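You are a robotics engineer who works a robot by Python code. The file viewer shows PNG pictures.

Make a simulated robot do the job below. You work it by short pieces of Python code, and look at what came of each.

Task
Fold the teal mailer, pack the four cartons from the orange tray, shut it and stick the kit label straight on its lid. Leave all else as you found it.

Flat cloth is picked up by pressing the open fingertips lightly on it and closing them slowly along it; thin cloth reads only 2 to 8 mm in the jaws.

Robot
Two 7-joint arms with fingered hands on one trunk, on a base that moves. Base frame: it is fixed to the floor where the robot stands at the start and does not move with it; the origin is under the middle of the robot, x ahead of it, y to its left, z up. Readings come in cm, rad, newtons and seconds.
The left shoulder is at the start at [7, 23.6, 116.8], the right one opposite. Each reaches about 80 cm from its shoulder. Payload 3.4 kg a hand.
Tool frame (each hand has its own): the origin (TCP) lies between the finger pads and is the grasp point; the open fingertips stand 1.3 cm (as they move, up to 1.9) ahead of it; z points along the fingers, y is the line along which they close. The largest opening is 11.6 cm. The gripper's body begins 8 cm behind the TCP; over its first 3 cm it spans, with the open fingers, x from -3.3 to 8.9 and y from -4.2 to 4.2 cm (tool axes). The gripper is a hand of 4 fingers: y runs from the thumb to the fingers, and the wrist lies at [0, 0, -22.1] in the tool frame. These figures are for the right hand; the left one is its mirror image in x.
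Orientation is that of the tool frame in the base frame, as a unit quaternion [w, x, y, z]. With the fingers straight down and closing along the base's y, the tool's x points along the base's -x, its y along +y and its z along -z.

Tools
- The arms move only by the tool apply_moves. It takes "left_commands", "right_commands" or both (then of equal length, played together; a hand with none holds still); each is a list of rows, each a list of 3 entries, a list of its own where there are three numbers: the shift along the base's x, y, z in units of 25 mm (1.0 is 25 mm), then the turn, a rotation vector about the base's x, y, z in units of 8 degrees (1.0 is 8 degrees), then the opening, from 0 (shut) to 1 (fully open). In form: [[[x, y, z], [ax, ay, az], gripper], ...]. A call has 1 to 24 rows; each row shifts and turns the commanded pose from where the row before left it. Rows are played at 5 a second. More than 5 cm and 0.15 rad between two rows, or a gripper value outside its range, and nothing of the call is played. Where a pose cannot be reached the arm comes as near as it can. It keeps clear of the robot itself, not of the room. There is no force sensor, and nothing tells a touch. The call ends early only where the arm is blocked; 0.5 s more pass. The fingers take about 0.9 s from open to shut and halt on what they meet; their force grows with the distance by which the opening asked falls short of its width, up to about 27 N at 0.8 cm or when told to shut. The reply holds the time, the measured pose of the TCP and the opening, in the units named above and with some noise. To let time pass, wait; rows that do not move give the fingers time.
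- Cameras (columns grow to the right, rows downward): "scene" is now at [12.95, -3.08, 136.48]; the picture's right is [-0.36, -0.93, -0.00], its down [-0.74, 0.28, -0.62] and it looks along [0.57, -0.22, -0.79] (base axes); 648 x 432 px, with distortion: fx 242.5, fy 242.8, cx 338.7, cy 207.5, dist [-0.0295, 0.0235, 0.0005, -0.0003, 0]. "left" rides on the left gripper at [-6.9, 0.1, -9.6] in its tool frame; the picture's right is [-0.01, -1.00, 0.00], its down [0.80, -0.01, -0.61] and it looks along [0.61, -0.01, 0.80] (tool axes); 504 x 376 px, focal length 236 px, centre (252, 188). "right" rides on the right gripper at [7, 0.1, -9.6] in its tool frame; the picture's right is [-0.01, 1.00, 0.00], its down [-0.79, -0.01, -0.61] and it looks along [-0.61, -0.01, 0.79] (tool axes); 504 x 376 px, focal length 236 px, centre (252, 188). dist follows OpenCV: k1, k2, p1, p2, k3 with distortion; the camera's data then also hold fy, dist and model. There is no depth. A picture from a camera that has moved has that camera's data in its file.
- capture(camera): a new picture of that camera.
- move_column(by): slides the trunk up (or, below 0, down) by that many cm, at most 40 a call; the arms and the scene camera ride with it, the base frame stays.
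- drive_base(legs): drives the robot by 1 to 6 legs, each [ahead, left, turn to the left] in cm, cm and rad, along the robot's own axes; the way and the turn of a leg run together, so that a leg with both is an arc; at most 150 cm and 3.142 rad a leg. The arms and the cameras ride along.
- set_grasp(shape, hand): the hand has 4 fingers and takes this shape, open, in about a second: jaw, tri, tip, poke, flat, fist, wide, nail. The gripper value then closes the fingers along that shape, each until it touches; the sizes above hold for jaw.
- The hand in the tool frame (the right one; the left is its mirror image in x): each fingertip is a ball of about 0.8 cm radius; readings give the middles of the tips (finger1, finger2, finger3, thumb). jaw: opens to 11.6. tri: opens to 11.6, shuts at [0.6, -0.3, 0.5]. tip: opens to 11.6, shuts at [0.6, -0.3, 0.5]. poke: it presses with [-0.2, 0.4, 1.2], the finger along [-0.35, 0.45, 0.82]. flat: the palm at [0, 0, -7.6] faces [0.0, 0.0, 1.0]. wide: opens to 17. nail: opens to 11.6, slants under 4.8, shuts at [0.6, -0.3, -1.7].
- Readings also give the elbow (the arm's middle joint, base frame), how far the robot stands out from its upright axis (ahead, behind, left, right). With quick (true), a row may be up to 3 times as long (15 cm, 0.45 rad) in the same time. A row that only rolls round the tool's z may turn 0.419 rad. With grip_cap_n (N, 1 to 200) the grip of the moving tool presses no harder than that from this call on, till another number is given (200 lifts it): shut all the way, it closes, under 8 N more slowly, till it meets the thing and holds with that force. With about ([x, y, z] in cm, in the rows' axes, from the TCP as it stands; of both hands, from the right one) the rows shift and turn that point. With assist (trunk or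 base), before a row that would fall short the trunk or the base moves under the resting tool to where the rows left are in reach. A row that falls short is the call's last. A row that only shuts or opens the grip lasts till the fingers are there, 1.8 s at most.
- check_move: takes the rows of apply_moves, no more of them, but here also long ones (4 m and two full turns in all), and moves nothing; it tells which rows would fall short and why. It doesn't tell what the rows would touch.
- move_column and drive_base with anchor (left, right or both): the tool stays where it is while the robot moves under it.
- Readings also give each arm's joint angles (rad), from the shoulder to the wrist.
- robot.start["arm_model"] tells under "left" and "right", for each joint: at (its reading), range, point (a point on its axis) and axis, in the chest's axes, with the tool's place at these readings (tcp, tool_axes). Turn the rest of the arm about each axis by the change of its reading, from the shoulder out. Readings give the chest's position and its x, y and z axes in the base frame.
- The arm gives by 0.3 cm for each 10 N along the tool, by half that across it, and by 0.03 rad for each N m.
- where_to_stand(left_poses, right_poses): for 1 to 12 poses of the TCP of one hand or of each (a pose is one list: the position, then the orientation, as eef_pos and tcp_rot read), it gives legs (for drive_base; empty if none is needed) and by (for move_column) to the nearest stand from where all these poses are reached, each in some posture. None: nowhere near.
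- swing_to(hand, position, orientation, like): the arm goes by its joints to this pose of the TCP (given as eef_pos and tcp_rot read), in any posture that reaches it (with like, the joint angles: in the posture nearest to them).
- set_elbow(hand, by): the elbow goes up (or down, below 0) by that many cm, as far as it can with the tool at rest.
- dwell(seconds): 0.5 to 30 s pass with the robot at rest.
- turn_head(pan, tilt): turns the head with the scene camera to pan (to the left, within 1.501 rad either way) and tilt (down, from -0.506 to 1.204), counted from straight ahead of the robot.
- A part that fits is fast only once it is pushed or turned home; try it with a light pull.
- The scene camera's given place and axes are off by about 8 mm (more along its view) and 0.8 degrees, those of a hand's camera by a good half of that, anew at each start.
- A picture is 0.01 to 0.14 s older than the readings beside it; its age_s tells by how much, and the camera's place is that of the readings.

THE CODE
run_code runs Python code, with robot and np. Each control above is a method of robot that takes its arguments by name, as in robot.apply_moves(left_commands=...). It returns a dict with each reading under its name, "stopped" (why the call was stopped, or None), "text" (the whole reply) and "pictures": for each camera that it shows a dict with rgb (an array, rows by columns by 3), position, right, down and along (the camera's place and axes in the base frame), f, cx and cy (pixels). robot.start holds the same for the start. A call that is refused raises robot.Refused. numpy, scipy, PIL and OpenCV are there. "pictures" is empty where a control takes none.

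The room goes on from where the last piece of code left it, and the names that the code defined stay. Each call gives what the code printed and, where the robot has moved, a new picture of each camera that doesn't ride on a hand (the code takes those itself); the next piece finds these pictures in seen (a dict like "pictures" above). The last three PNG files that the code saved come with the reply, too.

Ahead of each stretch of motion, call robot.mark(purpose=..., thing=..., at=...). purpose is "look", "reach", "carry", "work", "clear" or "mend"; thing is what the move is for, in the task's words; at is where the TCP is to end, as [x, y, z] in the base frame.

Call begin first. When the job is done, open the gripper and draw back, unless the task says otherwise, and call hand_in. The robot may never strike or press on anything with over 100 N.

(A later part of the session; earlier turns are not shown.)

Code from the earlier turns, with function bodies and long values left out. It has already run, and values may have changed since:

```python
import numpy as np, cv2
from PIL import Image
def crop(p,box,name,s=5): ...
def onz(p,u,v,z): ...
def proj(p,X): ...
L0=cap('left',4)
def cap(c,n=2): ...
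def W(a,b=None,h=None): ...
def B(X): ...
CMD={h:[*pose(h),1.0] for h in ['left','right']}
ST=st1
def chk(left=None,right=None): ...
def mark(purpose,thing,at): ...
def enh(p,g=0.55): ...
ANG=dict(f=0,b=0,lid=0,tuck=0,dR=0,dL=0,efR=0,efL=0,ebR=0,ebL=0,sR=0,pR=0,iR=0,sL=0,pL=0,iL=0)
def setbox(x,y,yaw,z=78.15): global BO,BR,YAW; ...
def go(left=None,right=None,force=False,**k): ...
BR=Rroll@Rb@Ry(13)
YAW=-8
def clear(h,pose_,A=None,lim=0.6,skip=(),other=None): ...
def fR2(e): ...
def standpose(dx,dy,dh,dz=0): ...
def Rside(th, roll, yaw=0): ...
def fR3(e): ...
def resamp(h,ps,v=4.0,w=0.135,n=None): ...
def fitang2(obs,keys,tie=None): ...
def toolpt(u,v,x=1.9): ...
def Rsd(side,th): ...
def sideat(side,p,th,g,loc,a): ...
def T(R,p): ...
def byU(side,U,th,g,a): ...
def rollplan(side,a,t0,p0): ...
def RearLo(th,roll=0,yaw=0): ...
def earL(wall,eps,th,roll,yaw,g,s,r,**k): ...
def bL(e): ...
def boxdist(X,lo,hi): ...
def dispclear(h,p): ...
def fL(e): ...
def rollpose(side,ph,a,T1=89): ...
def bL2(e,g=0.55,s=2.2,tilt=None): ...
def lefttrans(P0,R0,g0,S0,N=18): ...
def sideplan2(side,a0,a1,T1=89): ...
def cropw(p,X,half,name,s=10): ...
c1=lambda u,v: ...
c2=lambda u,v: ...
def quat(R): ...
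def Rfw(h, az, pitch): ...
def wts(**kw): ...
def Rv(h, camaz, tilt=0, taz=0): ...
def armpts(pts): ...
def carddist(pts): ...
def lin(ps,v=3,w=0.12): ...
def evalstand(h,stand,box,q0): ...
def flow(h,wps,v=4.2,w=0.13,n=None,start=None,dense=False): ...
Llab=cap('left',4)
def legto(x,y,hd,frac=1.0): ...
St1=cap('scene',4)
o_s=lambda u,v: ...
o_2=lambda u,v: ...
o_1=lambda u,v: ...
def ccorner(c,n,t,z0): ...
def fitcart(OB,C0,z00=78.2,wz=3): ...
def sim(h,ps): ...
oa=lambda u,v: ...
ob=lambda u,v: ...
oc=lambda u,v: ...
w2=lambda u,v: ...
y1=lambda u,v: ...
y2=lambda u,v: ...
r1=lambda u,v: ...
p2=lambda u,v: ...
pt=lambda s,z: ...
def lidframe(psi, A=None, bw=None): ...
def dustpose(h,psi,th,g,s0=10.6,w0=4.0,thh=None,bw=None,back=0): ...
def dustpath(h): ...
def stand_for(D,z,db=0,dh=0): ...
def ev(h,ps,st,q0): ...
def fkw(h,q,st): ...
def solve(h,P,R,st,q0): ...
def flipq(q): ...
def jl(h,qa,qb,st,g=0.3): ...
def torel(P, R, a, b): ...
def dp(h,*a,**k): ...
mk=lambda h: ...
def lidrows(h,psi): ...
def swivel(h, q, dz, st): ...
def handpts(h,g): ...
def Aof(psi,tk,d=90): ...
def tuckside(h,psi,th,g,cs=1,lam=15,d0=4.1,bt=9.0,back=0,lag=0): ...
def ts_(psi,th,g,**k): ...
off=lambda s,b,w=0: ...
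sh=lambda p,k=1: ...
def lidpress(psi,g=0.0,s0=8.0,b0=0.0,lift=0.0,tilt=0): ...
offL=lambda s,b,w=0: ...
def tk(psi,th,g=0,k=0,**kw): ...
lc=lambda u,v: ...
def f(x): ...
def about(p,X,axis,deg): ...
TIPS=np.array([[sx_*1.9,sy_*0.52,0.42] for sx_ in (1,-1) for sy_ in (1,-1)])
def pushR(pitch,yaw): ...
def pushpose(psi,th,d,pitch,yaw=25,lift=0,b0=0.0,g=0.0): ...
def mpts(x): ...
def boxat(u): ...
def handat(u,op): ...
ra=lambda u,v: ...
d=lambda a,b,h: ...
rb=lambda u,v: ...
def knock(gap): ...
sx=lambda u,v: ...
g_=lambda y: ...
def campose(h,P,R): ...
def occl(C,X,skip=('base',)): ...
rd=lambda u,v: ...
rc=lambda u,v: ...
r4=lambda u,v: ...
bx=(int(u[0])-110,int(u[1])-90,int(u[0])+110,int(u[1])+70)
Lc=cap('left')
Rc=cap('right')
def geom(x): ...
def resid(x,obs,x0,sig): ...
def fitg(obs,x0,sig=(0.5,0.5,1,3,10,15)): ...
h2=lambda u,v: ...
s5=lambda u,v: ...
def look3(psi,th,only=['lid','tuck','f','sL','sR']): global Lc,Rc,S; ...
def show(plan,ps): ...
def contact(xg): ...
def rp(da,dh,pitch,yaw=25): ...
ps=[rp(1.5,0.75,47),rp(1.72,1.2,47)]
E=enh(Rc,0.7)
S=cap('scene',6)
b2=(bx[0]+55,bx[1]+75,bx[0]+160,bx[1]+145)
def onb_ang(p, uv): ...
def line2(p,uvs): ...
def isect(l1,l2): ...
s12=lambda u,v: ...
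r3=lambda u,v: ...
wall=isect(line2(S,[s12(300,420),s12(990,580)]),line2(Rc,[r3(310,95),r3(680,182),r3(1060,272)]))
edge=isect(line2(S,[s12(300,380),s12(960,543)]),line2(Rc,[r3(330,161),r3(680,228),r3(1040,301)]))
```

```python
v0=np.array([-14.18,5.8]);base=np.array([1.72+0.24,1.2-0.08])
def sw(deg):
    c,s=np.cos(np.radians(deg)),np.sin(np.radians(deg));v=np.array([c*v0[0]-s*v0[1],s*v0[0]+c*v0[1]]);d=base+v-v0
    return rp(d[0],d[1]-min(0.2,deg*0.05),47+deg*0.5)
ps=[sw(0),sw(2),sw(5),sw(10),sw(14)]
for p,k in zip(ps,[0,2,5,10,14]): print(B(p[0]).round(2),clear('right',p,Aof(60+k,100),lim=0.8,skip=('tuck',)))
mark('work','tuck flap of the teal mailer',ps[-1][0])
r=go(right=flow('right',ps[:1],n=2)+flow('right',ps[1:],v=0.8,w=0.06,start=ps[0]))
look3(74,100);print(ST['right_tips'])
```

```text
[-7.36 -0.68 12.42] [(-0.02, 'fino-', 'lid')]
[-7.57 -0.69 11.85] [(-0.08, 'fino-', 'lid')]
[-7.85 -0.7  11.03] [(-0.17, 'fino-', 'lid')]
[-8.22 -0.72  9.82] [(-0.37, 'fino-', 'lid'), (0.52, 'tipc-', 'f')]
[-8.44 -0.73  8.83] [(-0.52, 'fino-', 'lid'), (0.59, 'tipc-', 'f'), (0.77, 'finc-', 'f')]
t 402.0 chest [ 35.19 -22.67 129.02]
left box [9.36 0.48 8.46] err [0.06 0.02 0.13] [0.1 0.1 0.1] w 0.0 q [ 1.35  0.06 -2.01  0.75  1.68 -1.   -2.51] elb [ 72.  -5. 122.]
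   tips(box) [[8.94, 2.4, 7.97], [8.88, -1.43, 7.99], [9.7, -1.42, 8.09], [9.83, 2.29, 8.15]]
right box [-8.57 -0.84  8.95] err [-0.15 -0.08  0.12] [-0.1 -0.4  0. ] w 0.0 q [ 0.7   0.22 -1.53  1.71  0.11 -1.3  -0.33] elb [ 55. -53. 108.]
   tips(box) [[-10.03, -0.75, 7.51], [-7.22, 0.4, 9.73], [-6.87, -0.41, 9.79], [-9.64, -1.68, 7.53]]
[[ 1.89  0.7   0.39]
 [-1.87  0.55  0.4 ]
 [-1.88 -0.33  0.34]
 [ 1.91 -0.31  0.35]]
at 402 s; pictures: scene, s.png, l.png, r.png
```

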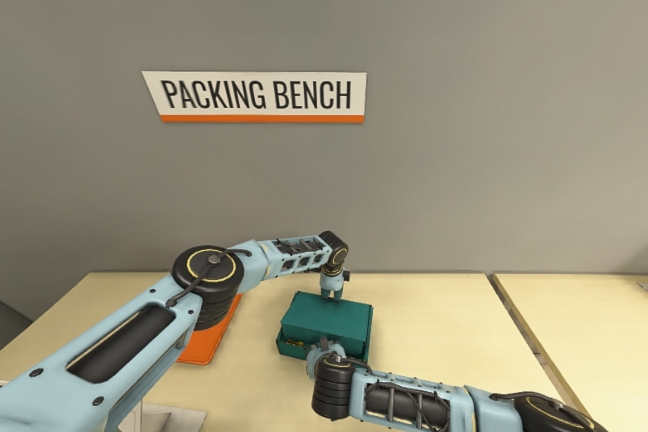

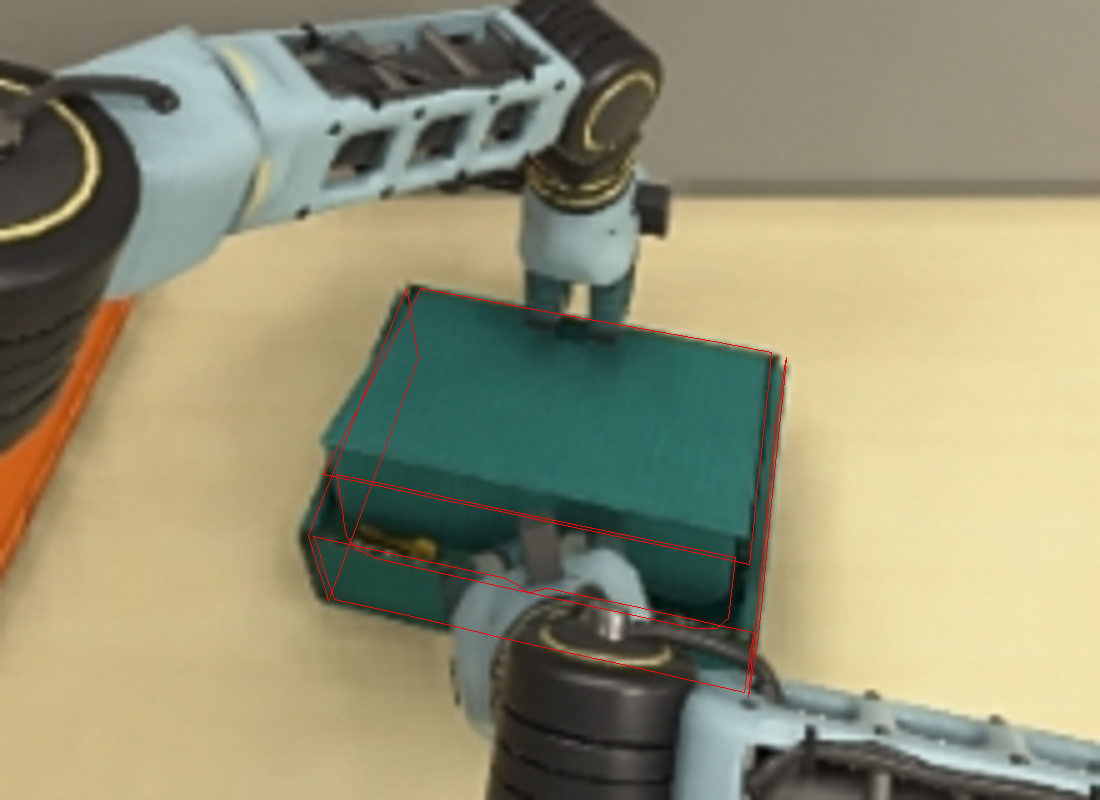

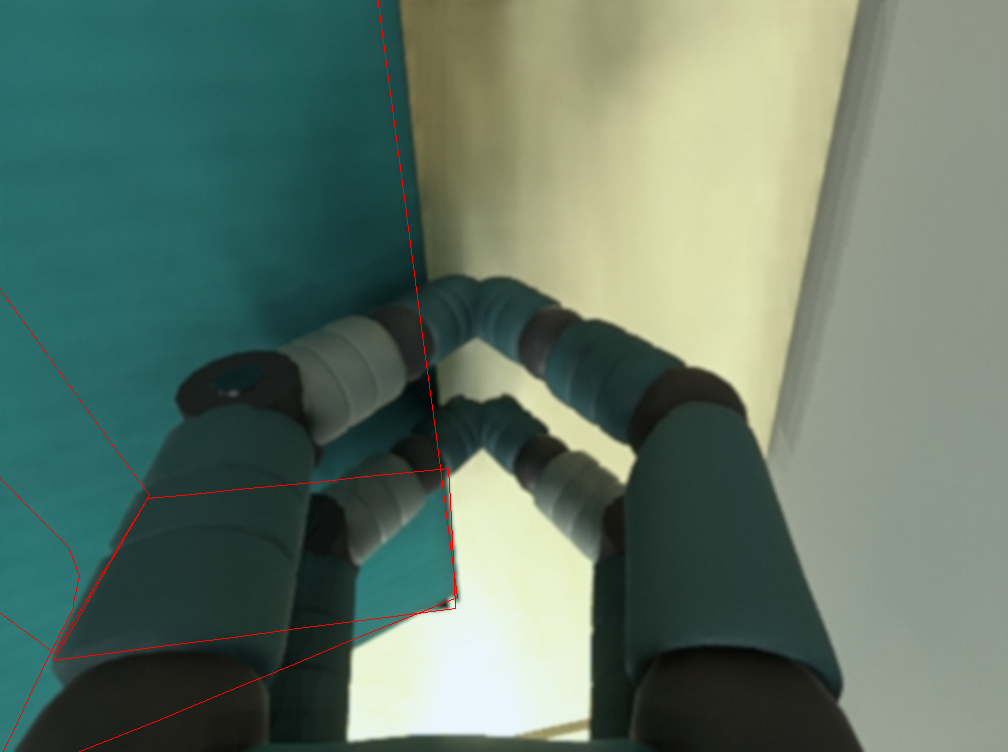

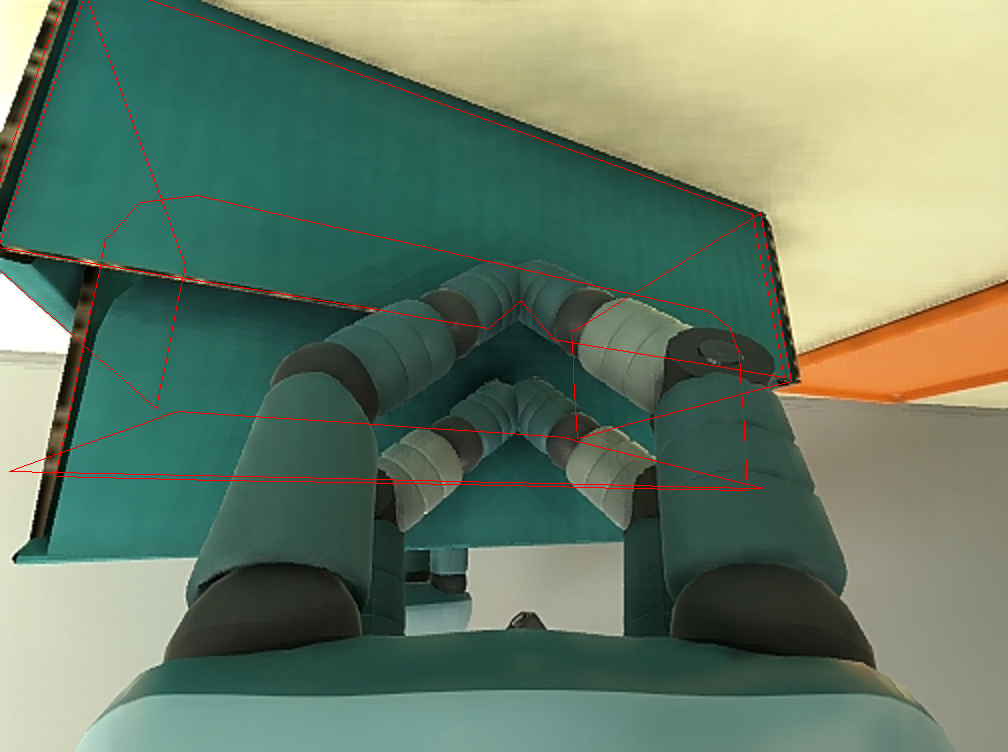

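```python
S=cap('scene',6)
crop(enh(S,0.5),b2,'s.png',12);E=enh(Rc,0.55);crop(E,(0,100,220,300),'r.png',5)
obs=[(Rc,'lcR',h2(14,561),1),(Rc,'thinge',h2(170,558),1),(Rc,'thinge',h2(560,543),1),(Rc,'tsideR',h2(62,470),1),(Rc,'tsideR',h2(90,360),1),
 (Rc,'fbot',h2(250,16),1),(Rc,'fBL',h2(768,212),1),(Rc,'fTL',h2(800,382),0.5),(Rc,'ftop',h2(200,283),.5),
 (Lc,'hinge',h2(401,10),1),(Lc,'hinge',h2(426,270),1),(Lc,'hinge',h2(456,580),1),(Lc,'lsideR',h2(360,645),1),(Lc,'lsideR',h2(420,615),1),(S,'lcL',s5(322,440),1)]
xg=fitg(obs,[0.0,0,0,88,66,110]);contact(xg)
```

```text
da db yaw bw psi th [-0.15  0.15 -0.89 86.7  67.73 97.83] res [-0.9  0.2  1.   0.4 -4.   1.6  0.3 -0.1  1.1 -0.   1.4  1.6  1.   0.5  0.   4.2  3.4 -0.3  0.1]
hinge [8.15 0.   7.79] thinge [-5.73  0.   13.47] edge [-7.47  0.    6.69]
d [6.81 3.96 3.82 6.69] height [2.54 0.37 0.05 2.16]
at 402 s; pictures: s.png, r.png
```

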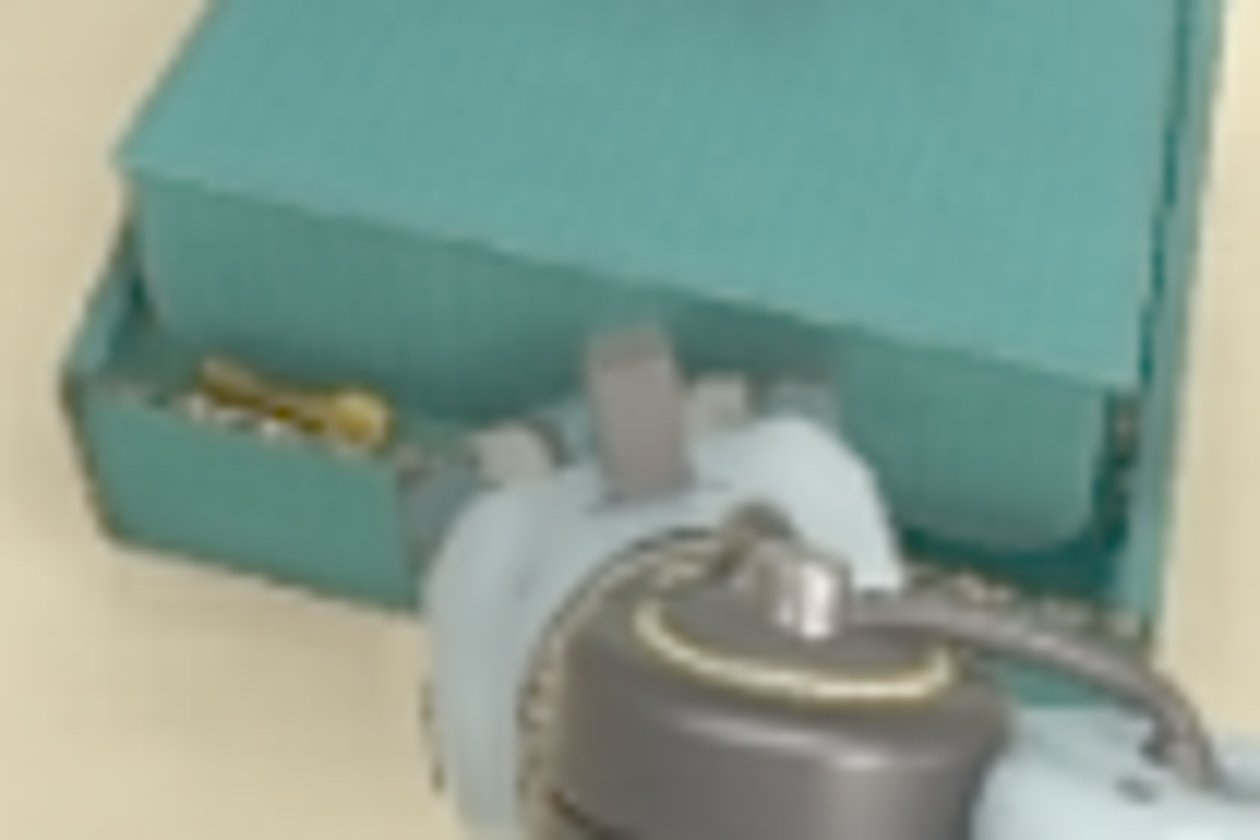

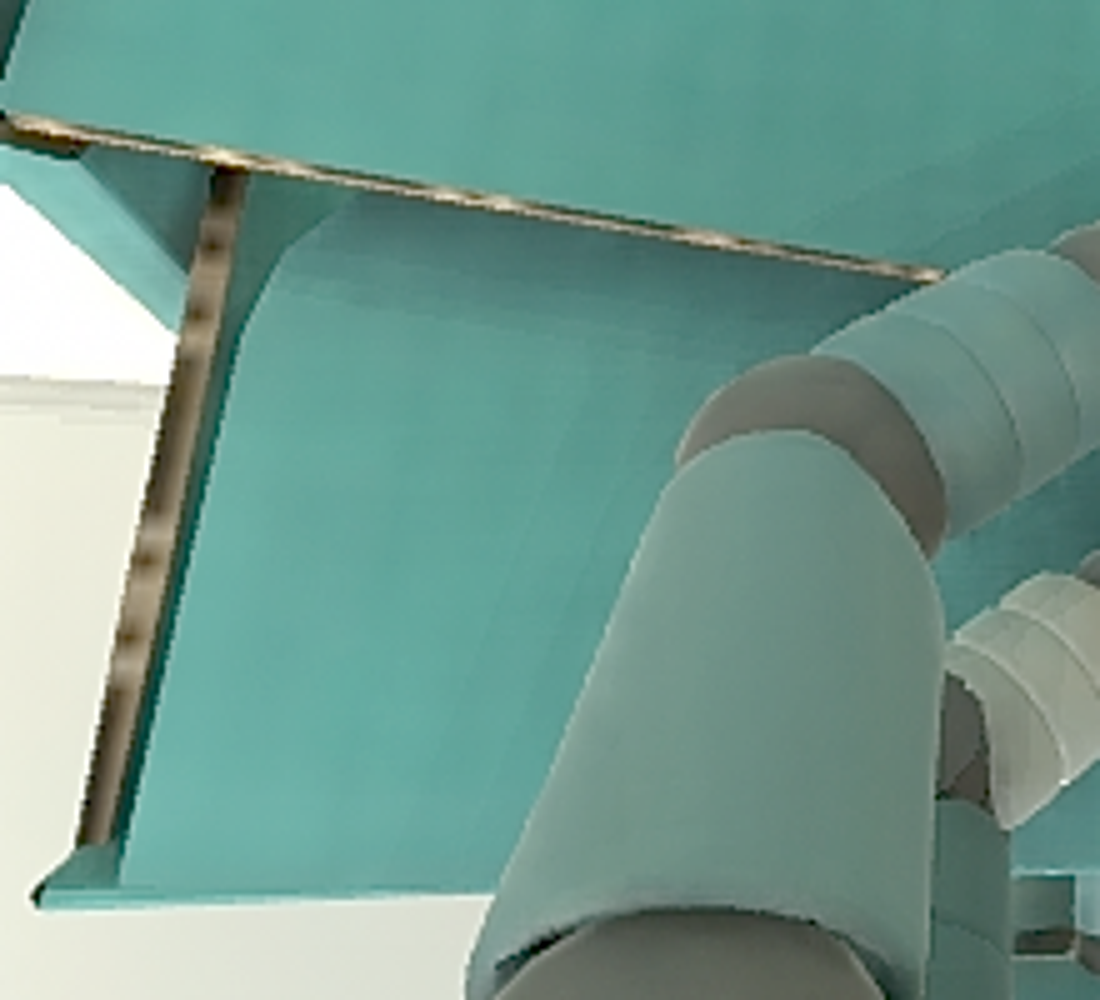

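```python
X=W(8.2,0.5,8.05);L0_=tuple(CMD['left'])
Lp=[about(L0_,X,-BR[:,1],d) for d in (3,8,13,17,20,23,26,28,29)]
R0_=tuple(CMD['right'])
Rp=[R0_]*3+[(R0_[0]+BR@np.array([a,0,h]),R0_[1],0.0) for a,h in [(-0.15,-0.05),(-0.6,-0.1),(-1.3,0),(-2.1,0.5),(-2.7,1.3),(-2.9,1.8)]]
for l,r_ in zip(Lp[::4],Rp[::4]): print(clear('left',l,Aof(67,100),lim=0.3,other=r_))
Q,E_,C,EL=ev('left',Lp,standpose(0,0,0),ST['left_q']);print(Q[-1].round(2),E_.round(2),C.round(1),EL[-1].round(0))
mark('work','lid of the teal mailer',Lp[-1][0])
r=go(left=Lp,right=Rp)
look3(77,90)
```

```text
[(-0.32, 'tipo+', 'lid'), (-0.3, 'fino+', 'lid'), (-0.28, 'finc+', 'lid'), (-0.27, 'tipc+', 'lid'), (-0.26, 'tipo+', 'b'), (-0.23, 'finc+', 'b'), (-0.22, 'fino+', 'b'), (-0.22, 'tipc+', 'b')]
[(-0.62, 'fino+', 'lid'), (-0.59, 'finc+', 'lid'), (-0.34, 'finc+', 'b'), (-0.34, 'fino+', 'b'), (-0.23, 'tipo+', 'lid'), (-0.2, 'tipo+', 'b'), (-0.19, 'tipc+', 'lid'), (-0.16, 'tipc+', 'b')]
[(-1.22, 'finc+', 'lid'), (-1.19, 'fino+', 'lid'), (-0.4, 'finc+', 'b'), (-0.4, 'fino+', 'b'), (-0.2, 'tipo+', 'lid'), (-0.17, 'tipo+', 'b'), (-0.15, 'tipc+', 'lid'), (-0.13, 'tipc+', 'b')]
[ 1.44  0.27 -2.2   1.37  0.72 -0.74 -1.51] [0. 0. 0. 0. 0. 0. 0. 0. 0.] [22.1 22.2 22.5 22.6 22.5 22.4 22.  21.6 21.4] [ 72.   1. 124.]
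t 404.3 chest [ 35.21 -22.73 128.94]
left box [8.95 0.36 9.24] err [-0.1  -0.07  0.41] [-0.   0.8  0.1] w 0.0 q [ 1.43  0.3  -2.15  1.39  0.73 -0.77 -1.56] elb [ 72.   2. 123.]
   tips(box) [[8.81, 2.27, 8.61], [8.75, -1.56, 8.61], [9.43, -1.54, 9.09], [9.51, 2.17, 9.19]]
right box [-11.37  -0.73  10.62] err [-0.03  0.01 -0.01] [ 0.  -0.1 -0.1] w 0.0 q [ 0.7   0.22 -1.56  1.82  0.1  -1.4  -0.29] elb [ 55. -53. 108.]
   tips(box) [[-12.84, -0.64, 9.19], [-10.02, 0.51, 11.4], [-9.67, -0.3, 11.45], [-12.45, -1.57, 9.21]]
at 404 s; pictures: scene, s.png, l.png, r.png
```

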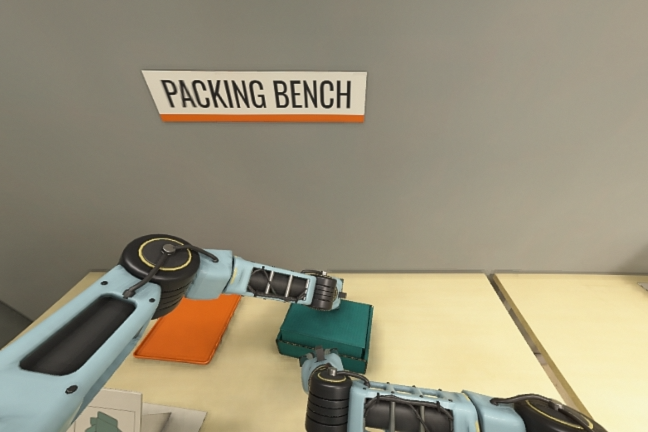

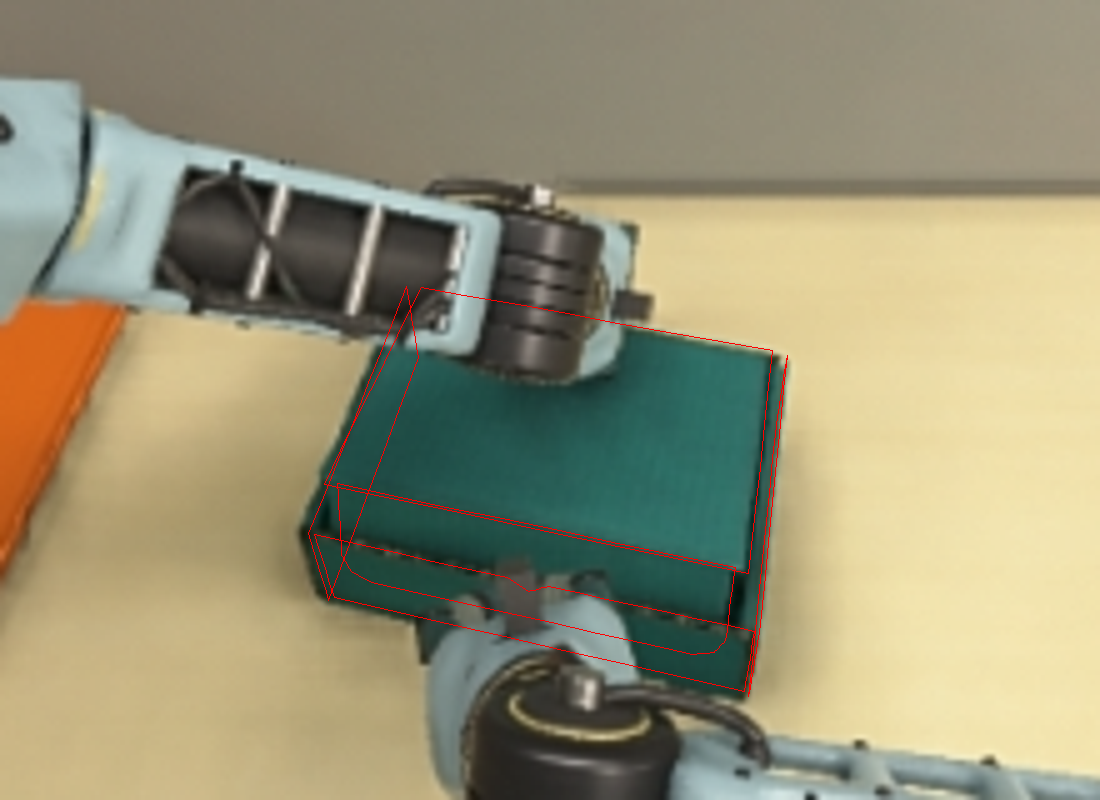

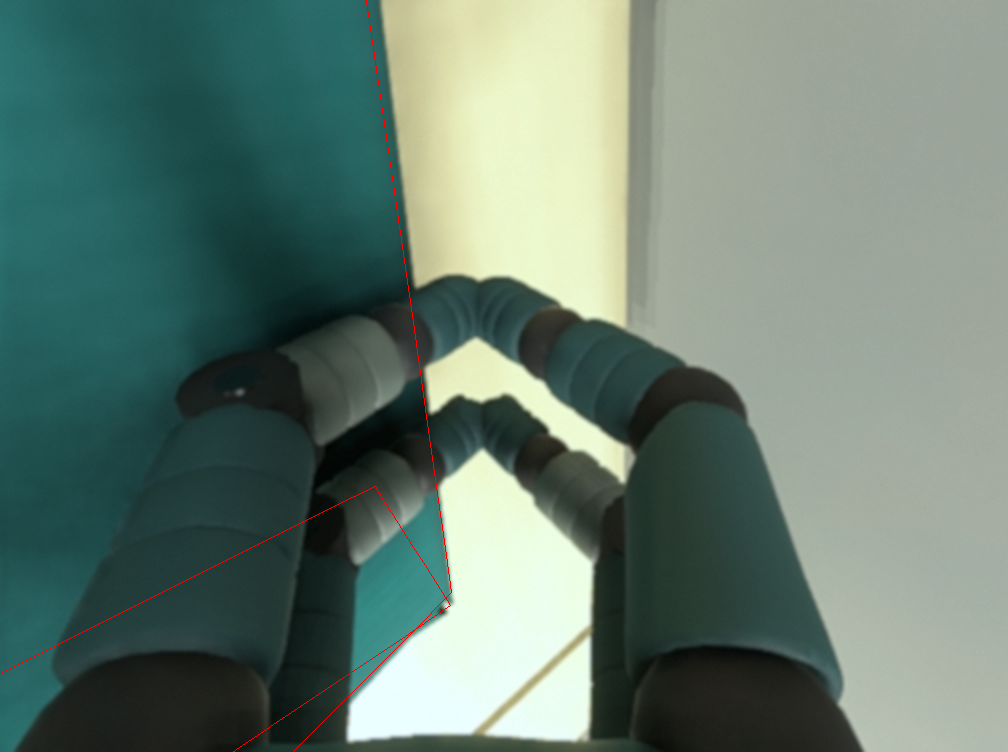

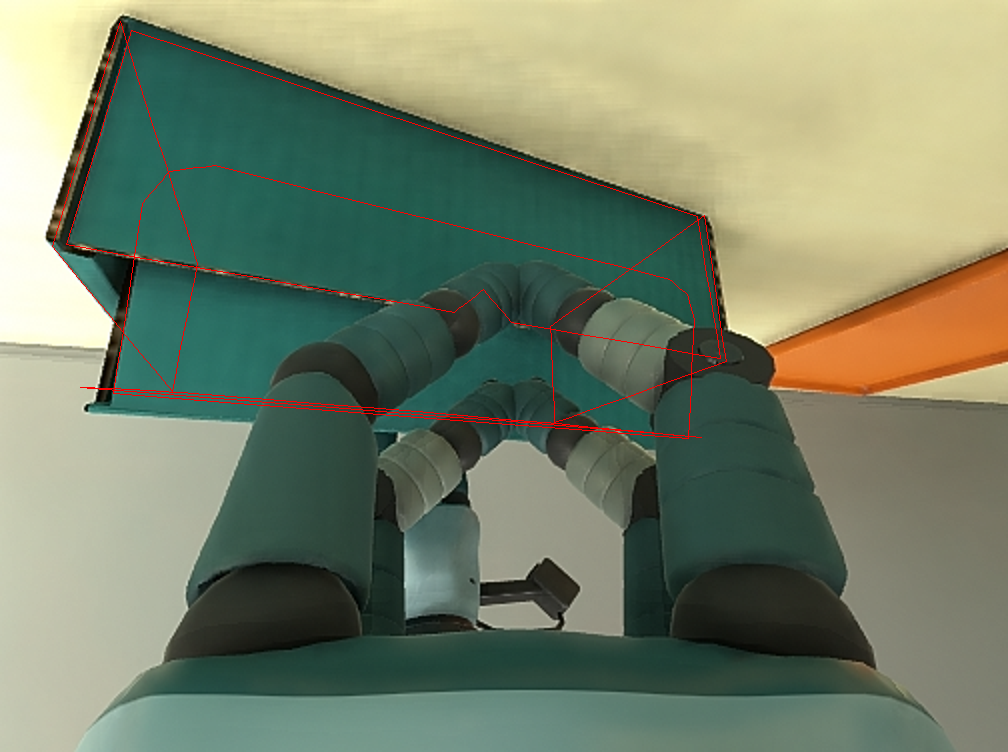

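```python
c=W([-0.15,0,0]);setbox(c[0],c[1],YAW);ANG['b']=87.3
tipL=TIPS[:2].mean(0)
def rl(a,h,pitch,yaw=25,b=0.0):
    R=pushR(pitch,yaw);return (W(a,b,h)-R@tipL,R,0.0)
wp=[rl(-12,12.5,55,b=-1),rl(-9,14.2,58,b=-0.6),rl(-5.3,13.8,60),rl(-4.2,12.2,60)]
Rp=flow('right',wp,v=2.6)
Rp+= [rl(a,h,60) for a,h in [(-4.35,11.3),(-4.5,10.3),(-4.6,9.4),(-4.6,8.8),(-4.6,8.45),(-4.6,8.35)]]
Lend=(W(7.5,4,17),Rv('left',90+YAW,12,YAW),0.0)
Lp=flow('left',[(W(9.0,0.5,11.5),Rv('left',90+YAW,28,YAW),0.0),Lend],v=2.2,n=7)
for i,r_ in enumerate(Rp):
    l=Lp[min(i,len(Lp)-1)];print(i,B(r_[0]).round(1),clear('right',r_,Aof(74.5,92),lim=0.7,other=l)[:3] if i<len(Rp)-6 else clear('right',r_,Aof(90,90),lim=0.7,other=l)[:3])
chk(left=Lp,right=Rp)
```

```text
0 [-11.2  -0.6  12. ] []
1 [-10.5  -0.4  14.4] []
2 [-8.2 -0.1 15.5] []
3 [-5.7  0.3 15.4] []
4 [-3.4  0.6 14.5] []
5 [-2.9  0.6 13.5] [(0.02, 'tipc+', 'lid'), (0.2, 'tipc-', 'lid'), (0.51, 'finc+', 'lid')]
6 [-3.   0.6 12.6] []
7 [-3.2  0.6 11.6] []
8 [-3.3  0.6 10.7] []
9 [-3.3  0.6 10.1] [(0.14, 'tipc+', 'lid'), (0.14, 'tipc-', 'lid')]
10 [-3.3  0.6  9.8] [(-0.21, 'tipc+', 'lid'), (-0.21, 'tipc-', 'lid'), (0.5, 'finc+', 'lid')]
11 [-3.3  0.6  9.7] [(-0.31, 'tipc+', 'lid'), (-0.31, 'tipc-', 'lid'), (0.4, 'finc+', 'lid')]
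check: every row is in reach
left fingertips at the last pose, as now bent (base frame): [[93.6, -18.4, 94.6], [92.7, -22.1, 94.6], [93.6, -22.3, 94.8], [94.5, -18.7, 94.9]]
right fingertips at the last pose, as now bent (base frame): [[80.7, -20.7, 86.5], [84.0, -20.2, 88.4], [84.1, -21.1, 88.5], [80.9, -21.7, 86.6]]
at 404 s; pictures: scene
```

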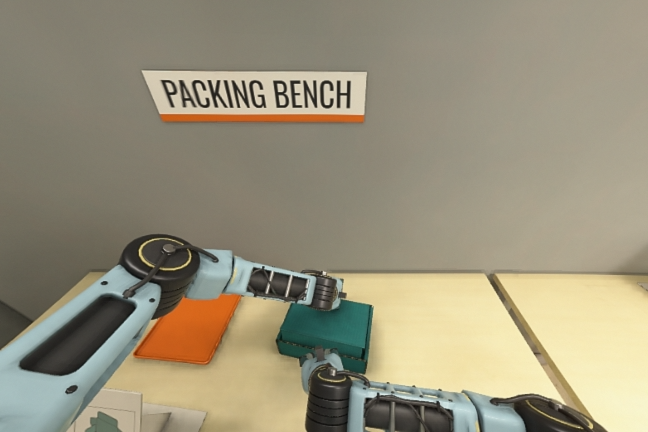

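```python
mark('work','lid of the teal mailer',Rp[-1][0])
r=go(left=Lp,right=Rp)
look3(90,90);print(ST['right_tips'])
```

```text
t 407.7 chest [ 35.04 -22.62 128.93]
left box [ 7.51  4.01 16.87] err [ 0.01  0.01 -0.13] [-0.1  0.1  0.1] w 0.0 q [ 1.59  0.4  -2.    1.32  1.52 -1.03 -2.25] elb [ 73.   4. 128.]
   tips(box) [[7.11, 5.92, 16.35], [7.1, 2.09, 16.37], [7.91, 2.11, 16.54], [7.99, 5.82, 16.6]]
right box [-3.43  0.55 10.59] err [-0.14 -0.02  0.93] [ 0.3 -0.3  0.1] w 0.0 q [ 0.79  0.12 -1.4   1.52  0.35 -1.28 -0.52] elb [ 58. -51. 110.]
   tips(box) [[-5.03, 0.45, 9.3], [-2.01, 1.82, 11.19], [-1.66, 1.01, 11.25], [-4.63, -0.35, 9.32]]
[[ 1.95  0.58  0.36]
 [-1.87  0.55  0.4 ]
 [-1.88 -0.33  0.34]
 [ 1.91 -0.31  0.35]]
at 408 s; pictures: scene, s.png, l.png, r.png
```

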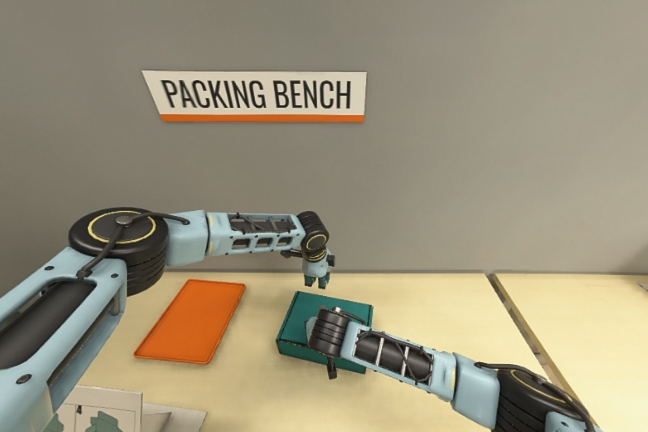

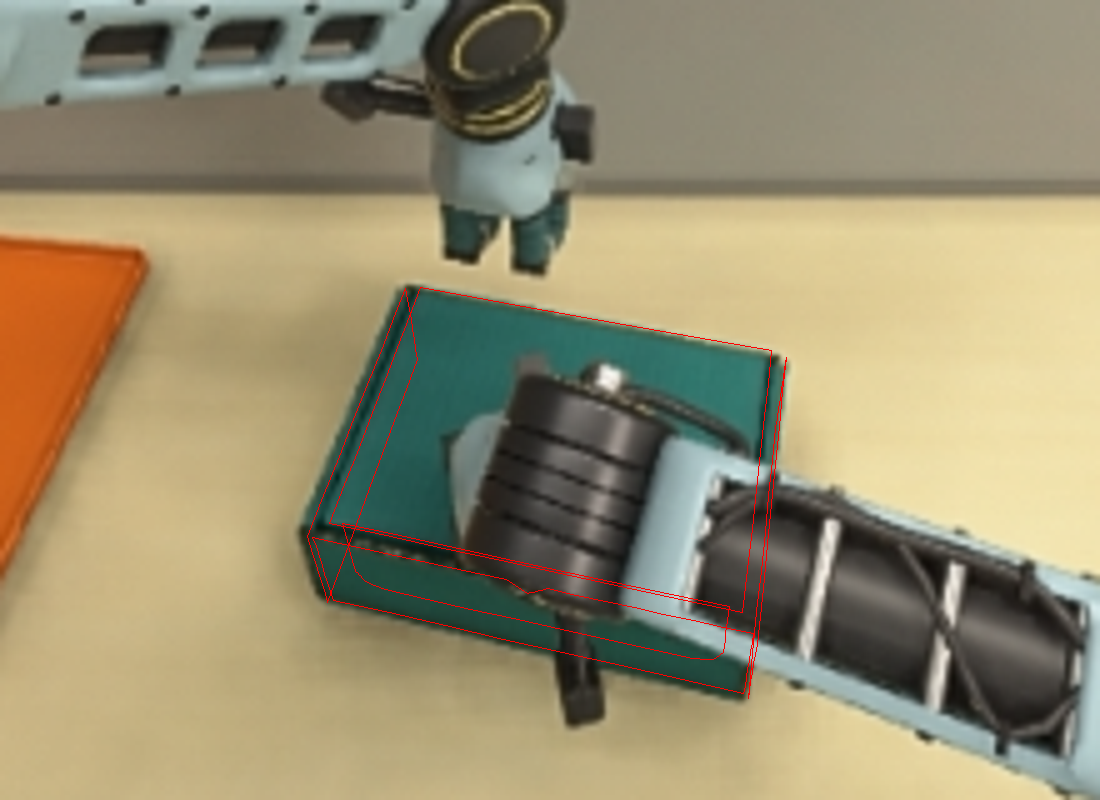

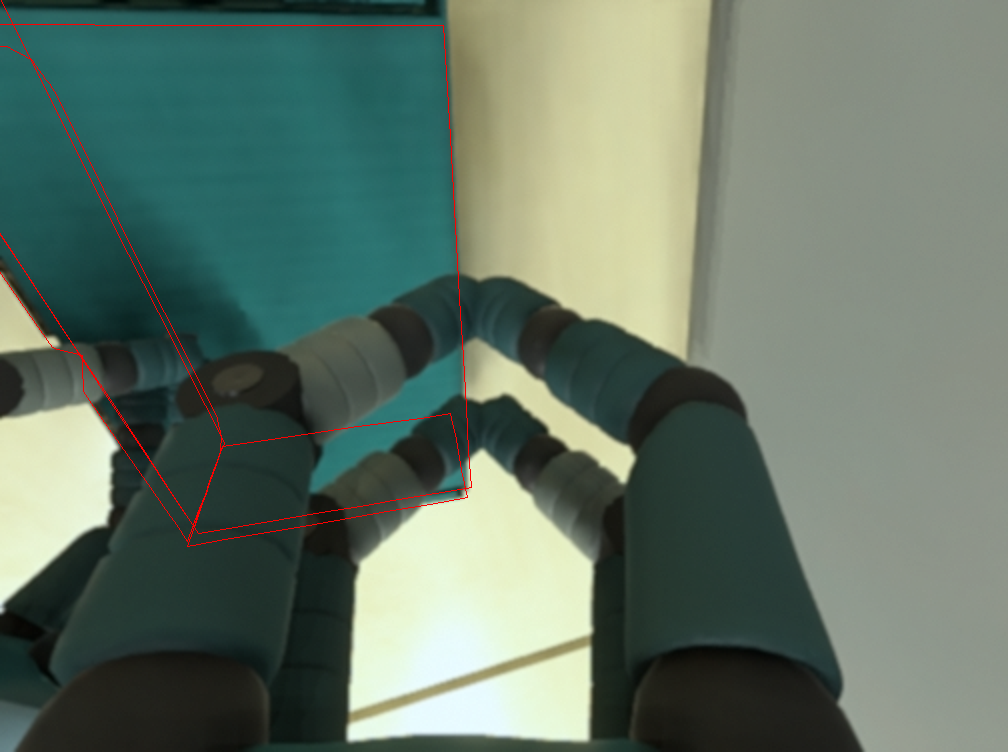

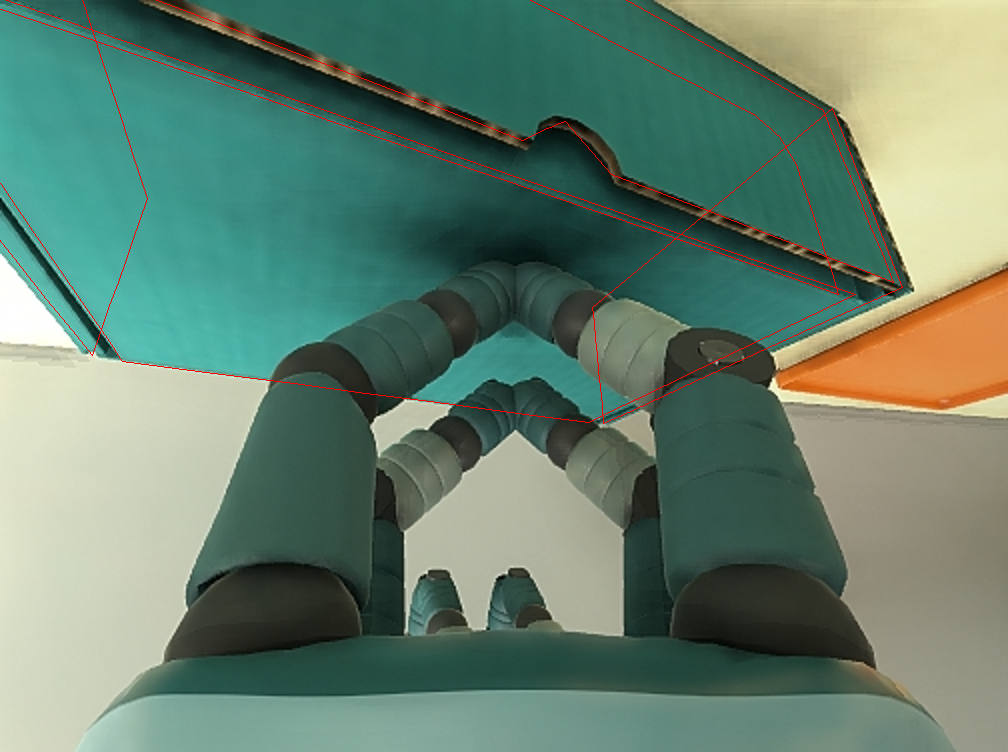

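```python
E=enh(Rc,0.6);crop(E,(370,100,470,190),'r.png',11);crop(E,(0,60,120,200),'r2.png',7);crop(enh(Lc,0.6),(0,0,250,60),'l.png',5)
print(B(Rc['position']),B(Lc['position']))
```

```text
[-13.96755351  -4.46305269  15.67487319] [ 5.98786978 11.43188389 26.05496985]
at 408 s; pictures: r.png, r2.png, l.png
```

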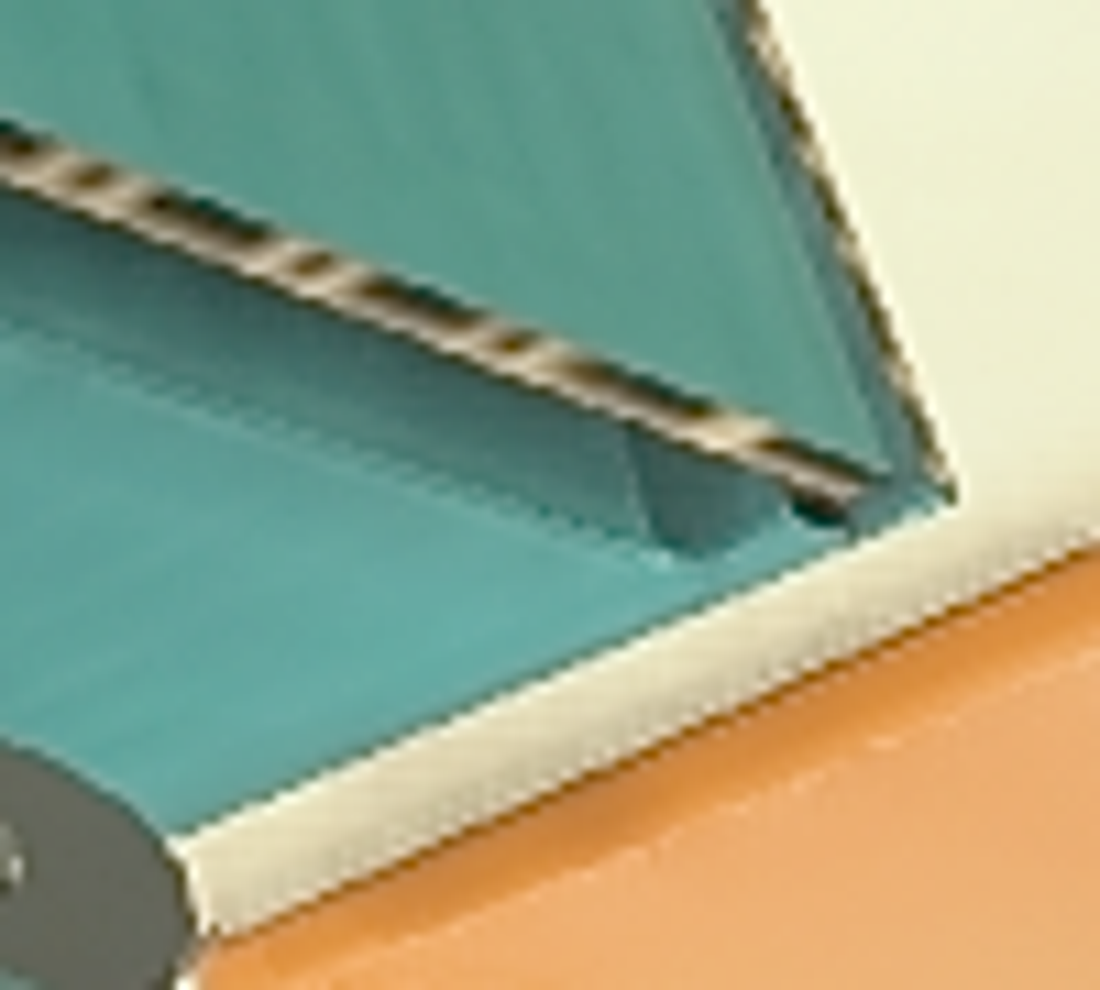

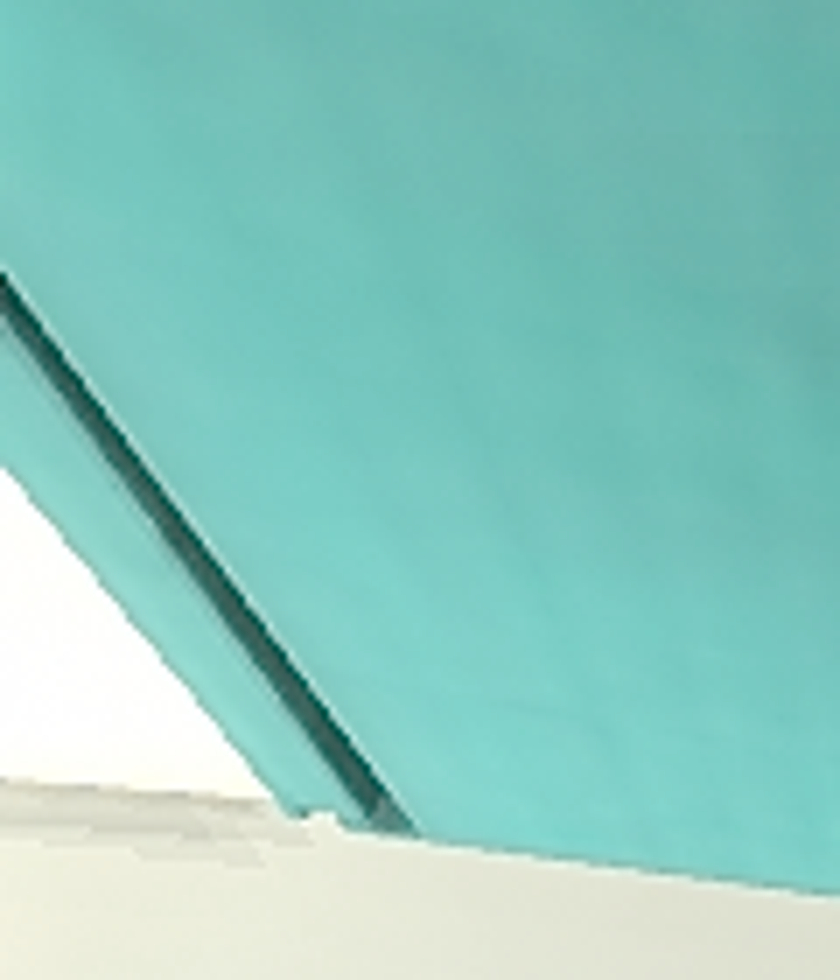

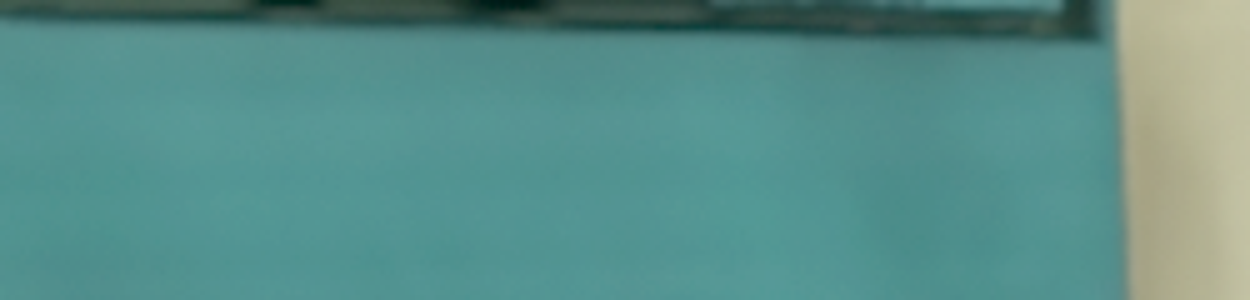

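```python
pics={k:v for k,v in globals().items() if isinstance(v,dict) and 'rgb' in v and 'position' in v}
lab=np.array([50.3,-3.4,85.6])
for k,p in pics.items():
    d=lab-p['position']
    if d@p['along']>3:
        u=proj(p,lab[None])[0];H_,W_=p['rgb'].shape[:2]
        if 0<u[0]<W_ and 0<u[1]<H_: print(k,p['rgb'].shape,np.round(p['position']),np.linalg.norm(d).round(0),u.round(0))
Image.fromarray(Llab['rgb']).resize((1008,752),Image.BICUBIC).save('l.png')
Image.fromarray(L0['rgb']).resize((1008,752),Image.BICUBIC).save('r.png')
Image.fromarray(St1['rgb']).resize((1296,864),Image.BICUBIC).save('s.png')
```

```text
L0 (376, 504, 3) [ 56.   8. 113.] 30.0 [355.  72.]
S1 (432, 648, 3) [ 32. -37. 136.] 63.0 [198. 261.]
L1 (376, 504, 3) [ 75. -30. 113.] 45.0 [ 81. 204.]
S0c (432, 648, 3) [ 12.  -3. 137.] 64.0 [290. 221.]
S1c (432, 648, 3) [ 32. -37. 137.] 64.0 [202. 259.]
R0c (376, 504, 3) [ 29. -40. 117.] 53.0 [485. 174.]
S2 (432, 648, 3) [ 32. -37. 137.] 64.0 [202. 259.]
S3 (432, 648, 3) [ 31. -37. 137.] 64.0 [203. 259.]
S5 (432, 648, 3) [ 31. -37. 137.] 64.0 [203. 259.]
S8 (432, 648, 3) [ 31. -37. 137.] 64.0 [203. 259.]
S9 (432, 648, 3) [ 32. -37. 137.] 64.0 [203. 259.]
Ra (376, 504, 3) [ 47. -54.  92.] 51.0 [184. 376.]
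S20 (432, 648, 3) [ 21. -40. 137.] 70.0 [209. 218.]
S21 (432, 648, 3) [ 20. -40. 137.] 70.0 [209. 217.]
S22 (432, 648, 3) [ 21. -40. 137.] 70.0 [209. 218.]
S23 (432, 648, 3) [ 21. -40. 137.] 70.0 [209. 218.]
S24 (432, 648, 3) [ 21. -40. 137.] 70.0 [209. 218.]
S25 (432, 648, 3) [ 20. -40. 137.] 70.0 [209. 217.]
S27 (432, 648, 3) [ 20. -40. 137.] 70.0 [209. 217.]
S28 (432, 648, 3) [ 20. -40. 137.] 70.0 [209. 217.]
S29 (432, 648, 3) [ 20. -40. 137.] 70.0 [209. 217.]
S30 (432, 648, 3) [ 11. -41. 137.] 75.0 [155. 230.]
S31 (432, 648, 3) [ 11. -41. 137.] 75.0 [156. 229.]
S32 (432, 648, 3) [ 11. -41. 137.] 75.0 [156. 229.]
S33 (432, 648, 3) [ 11. -41. 137.] 75.0 [155. 229.]
S34 (432, 648, 3) [ 11. -41. 137.] 75.0 [156. 229.]
S35 (432, 648, 3) [ 11. -41. 137.] 75.0 [156. 229.]
S36 (432, 648, 3) [ 11. -41. 137.] 75.0 [156. 229.]
S37 (432, 648, 3) [ 11. -41. 137.] 75.0 [156. 229.]
S38 (432, 648, 3) [ 11. -41. 137.] 75.0 [156. 229.]
S39 (432, 648, 3) [ 11. -41. 137.] 75.0 [155. 230.]
S40 (432, 648, 3) [ 11. -41. 137.] 75.0 [156. 230.]
S41 (432, 648, 3) [ 11. -41. 137.] 75.0 [156. 230.]
S42 (432, 648, 3) [ 11. -41. 137.] 75.0 [156. 229.]
S43 (432, 648, 3) [ 11. -41. 137.] 75.0 [155. 229.]
S44 (432, 648, 3) [ 11. -41. 137.] 75.0 [155. 229.]
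S45 (432, 648, 3) [ 11. -41. 137.] 75.0 [155. 229.]
S48 (432, 648, 3) [ 11. -41. 137.] 75.0 [155. 229.]
S49 (432, 648, 3) [ 11. -41. 137.] 75.0 [155. 229.]
S50 (432, 648, 3) [ 11. -41. 137.] 75.0 [156. 229.]
S51 (432, 648, 3) [ 11. -41. 137.] 75.0 [155. 229.]
S52 (432, 648, 3) [ 11. -41. 137.] 75.0 [155. 229.]
S53 (432, 648, 3) [ 11. -41. 137.] 75.0 [155. 230.]
S54 (432, 648, 3) [ 13. -36. 137.] 71.0 [231. 197.]
S55 (432, 648, 3) [ 13. -35. 137.] 71.0 [231. 197.]
S56 (432, 648, 3) [ 12. -36. 137.] 72.0 [231. 197.]
S57 (432, 648, 3) [ 12. -36. 137.] 72.0 [231. 197.]
S58 (432, 648, 3) [ 12. -36. 137.] 72.0 [231. 197.]
S59 (432, 648, 3) [ 12. -36. 137.] 72.0 [231. 197.]
S60 (432, 648, 3) [ 12. -35. 137.] 72.0 [232. 197.]
S61 (432, 648, 3) [ 12. -35. 137.] 72.0 [232. 197.]
Llab (376, 504, 3) [ 37. -10. 109.] 28.0 [293. 158.]
S62 (432, 648, 3) [ 13. -35. 142.] 75.0 [237. 208.]
St1 (432, 648, 3) [ 39. -17. 142.] 59.0 [268. 323.]
St2 (432, 648, 3) [ 52. -10. 142.] 57.0 [303. 398.]
Spk (432, 648, 3) [ 52. -10. 142.] 57.0 [303. 398.]
Sc (432, 648, 3) [ 47. -24. 149.] 67.0 [246. 368.]
Rc2 (376, 504, 3) [ 63. -49.  95.] 49.0 [460.  39.]
at 408 s; pictures: l.png, r.png, s.png
```

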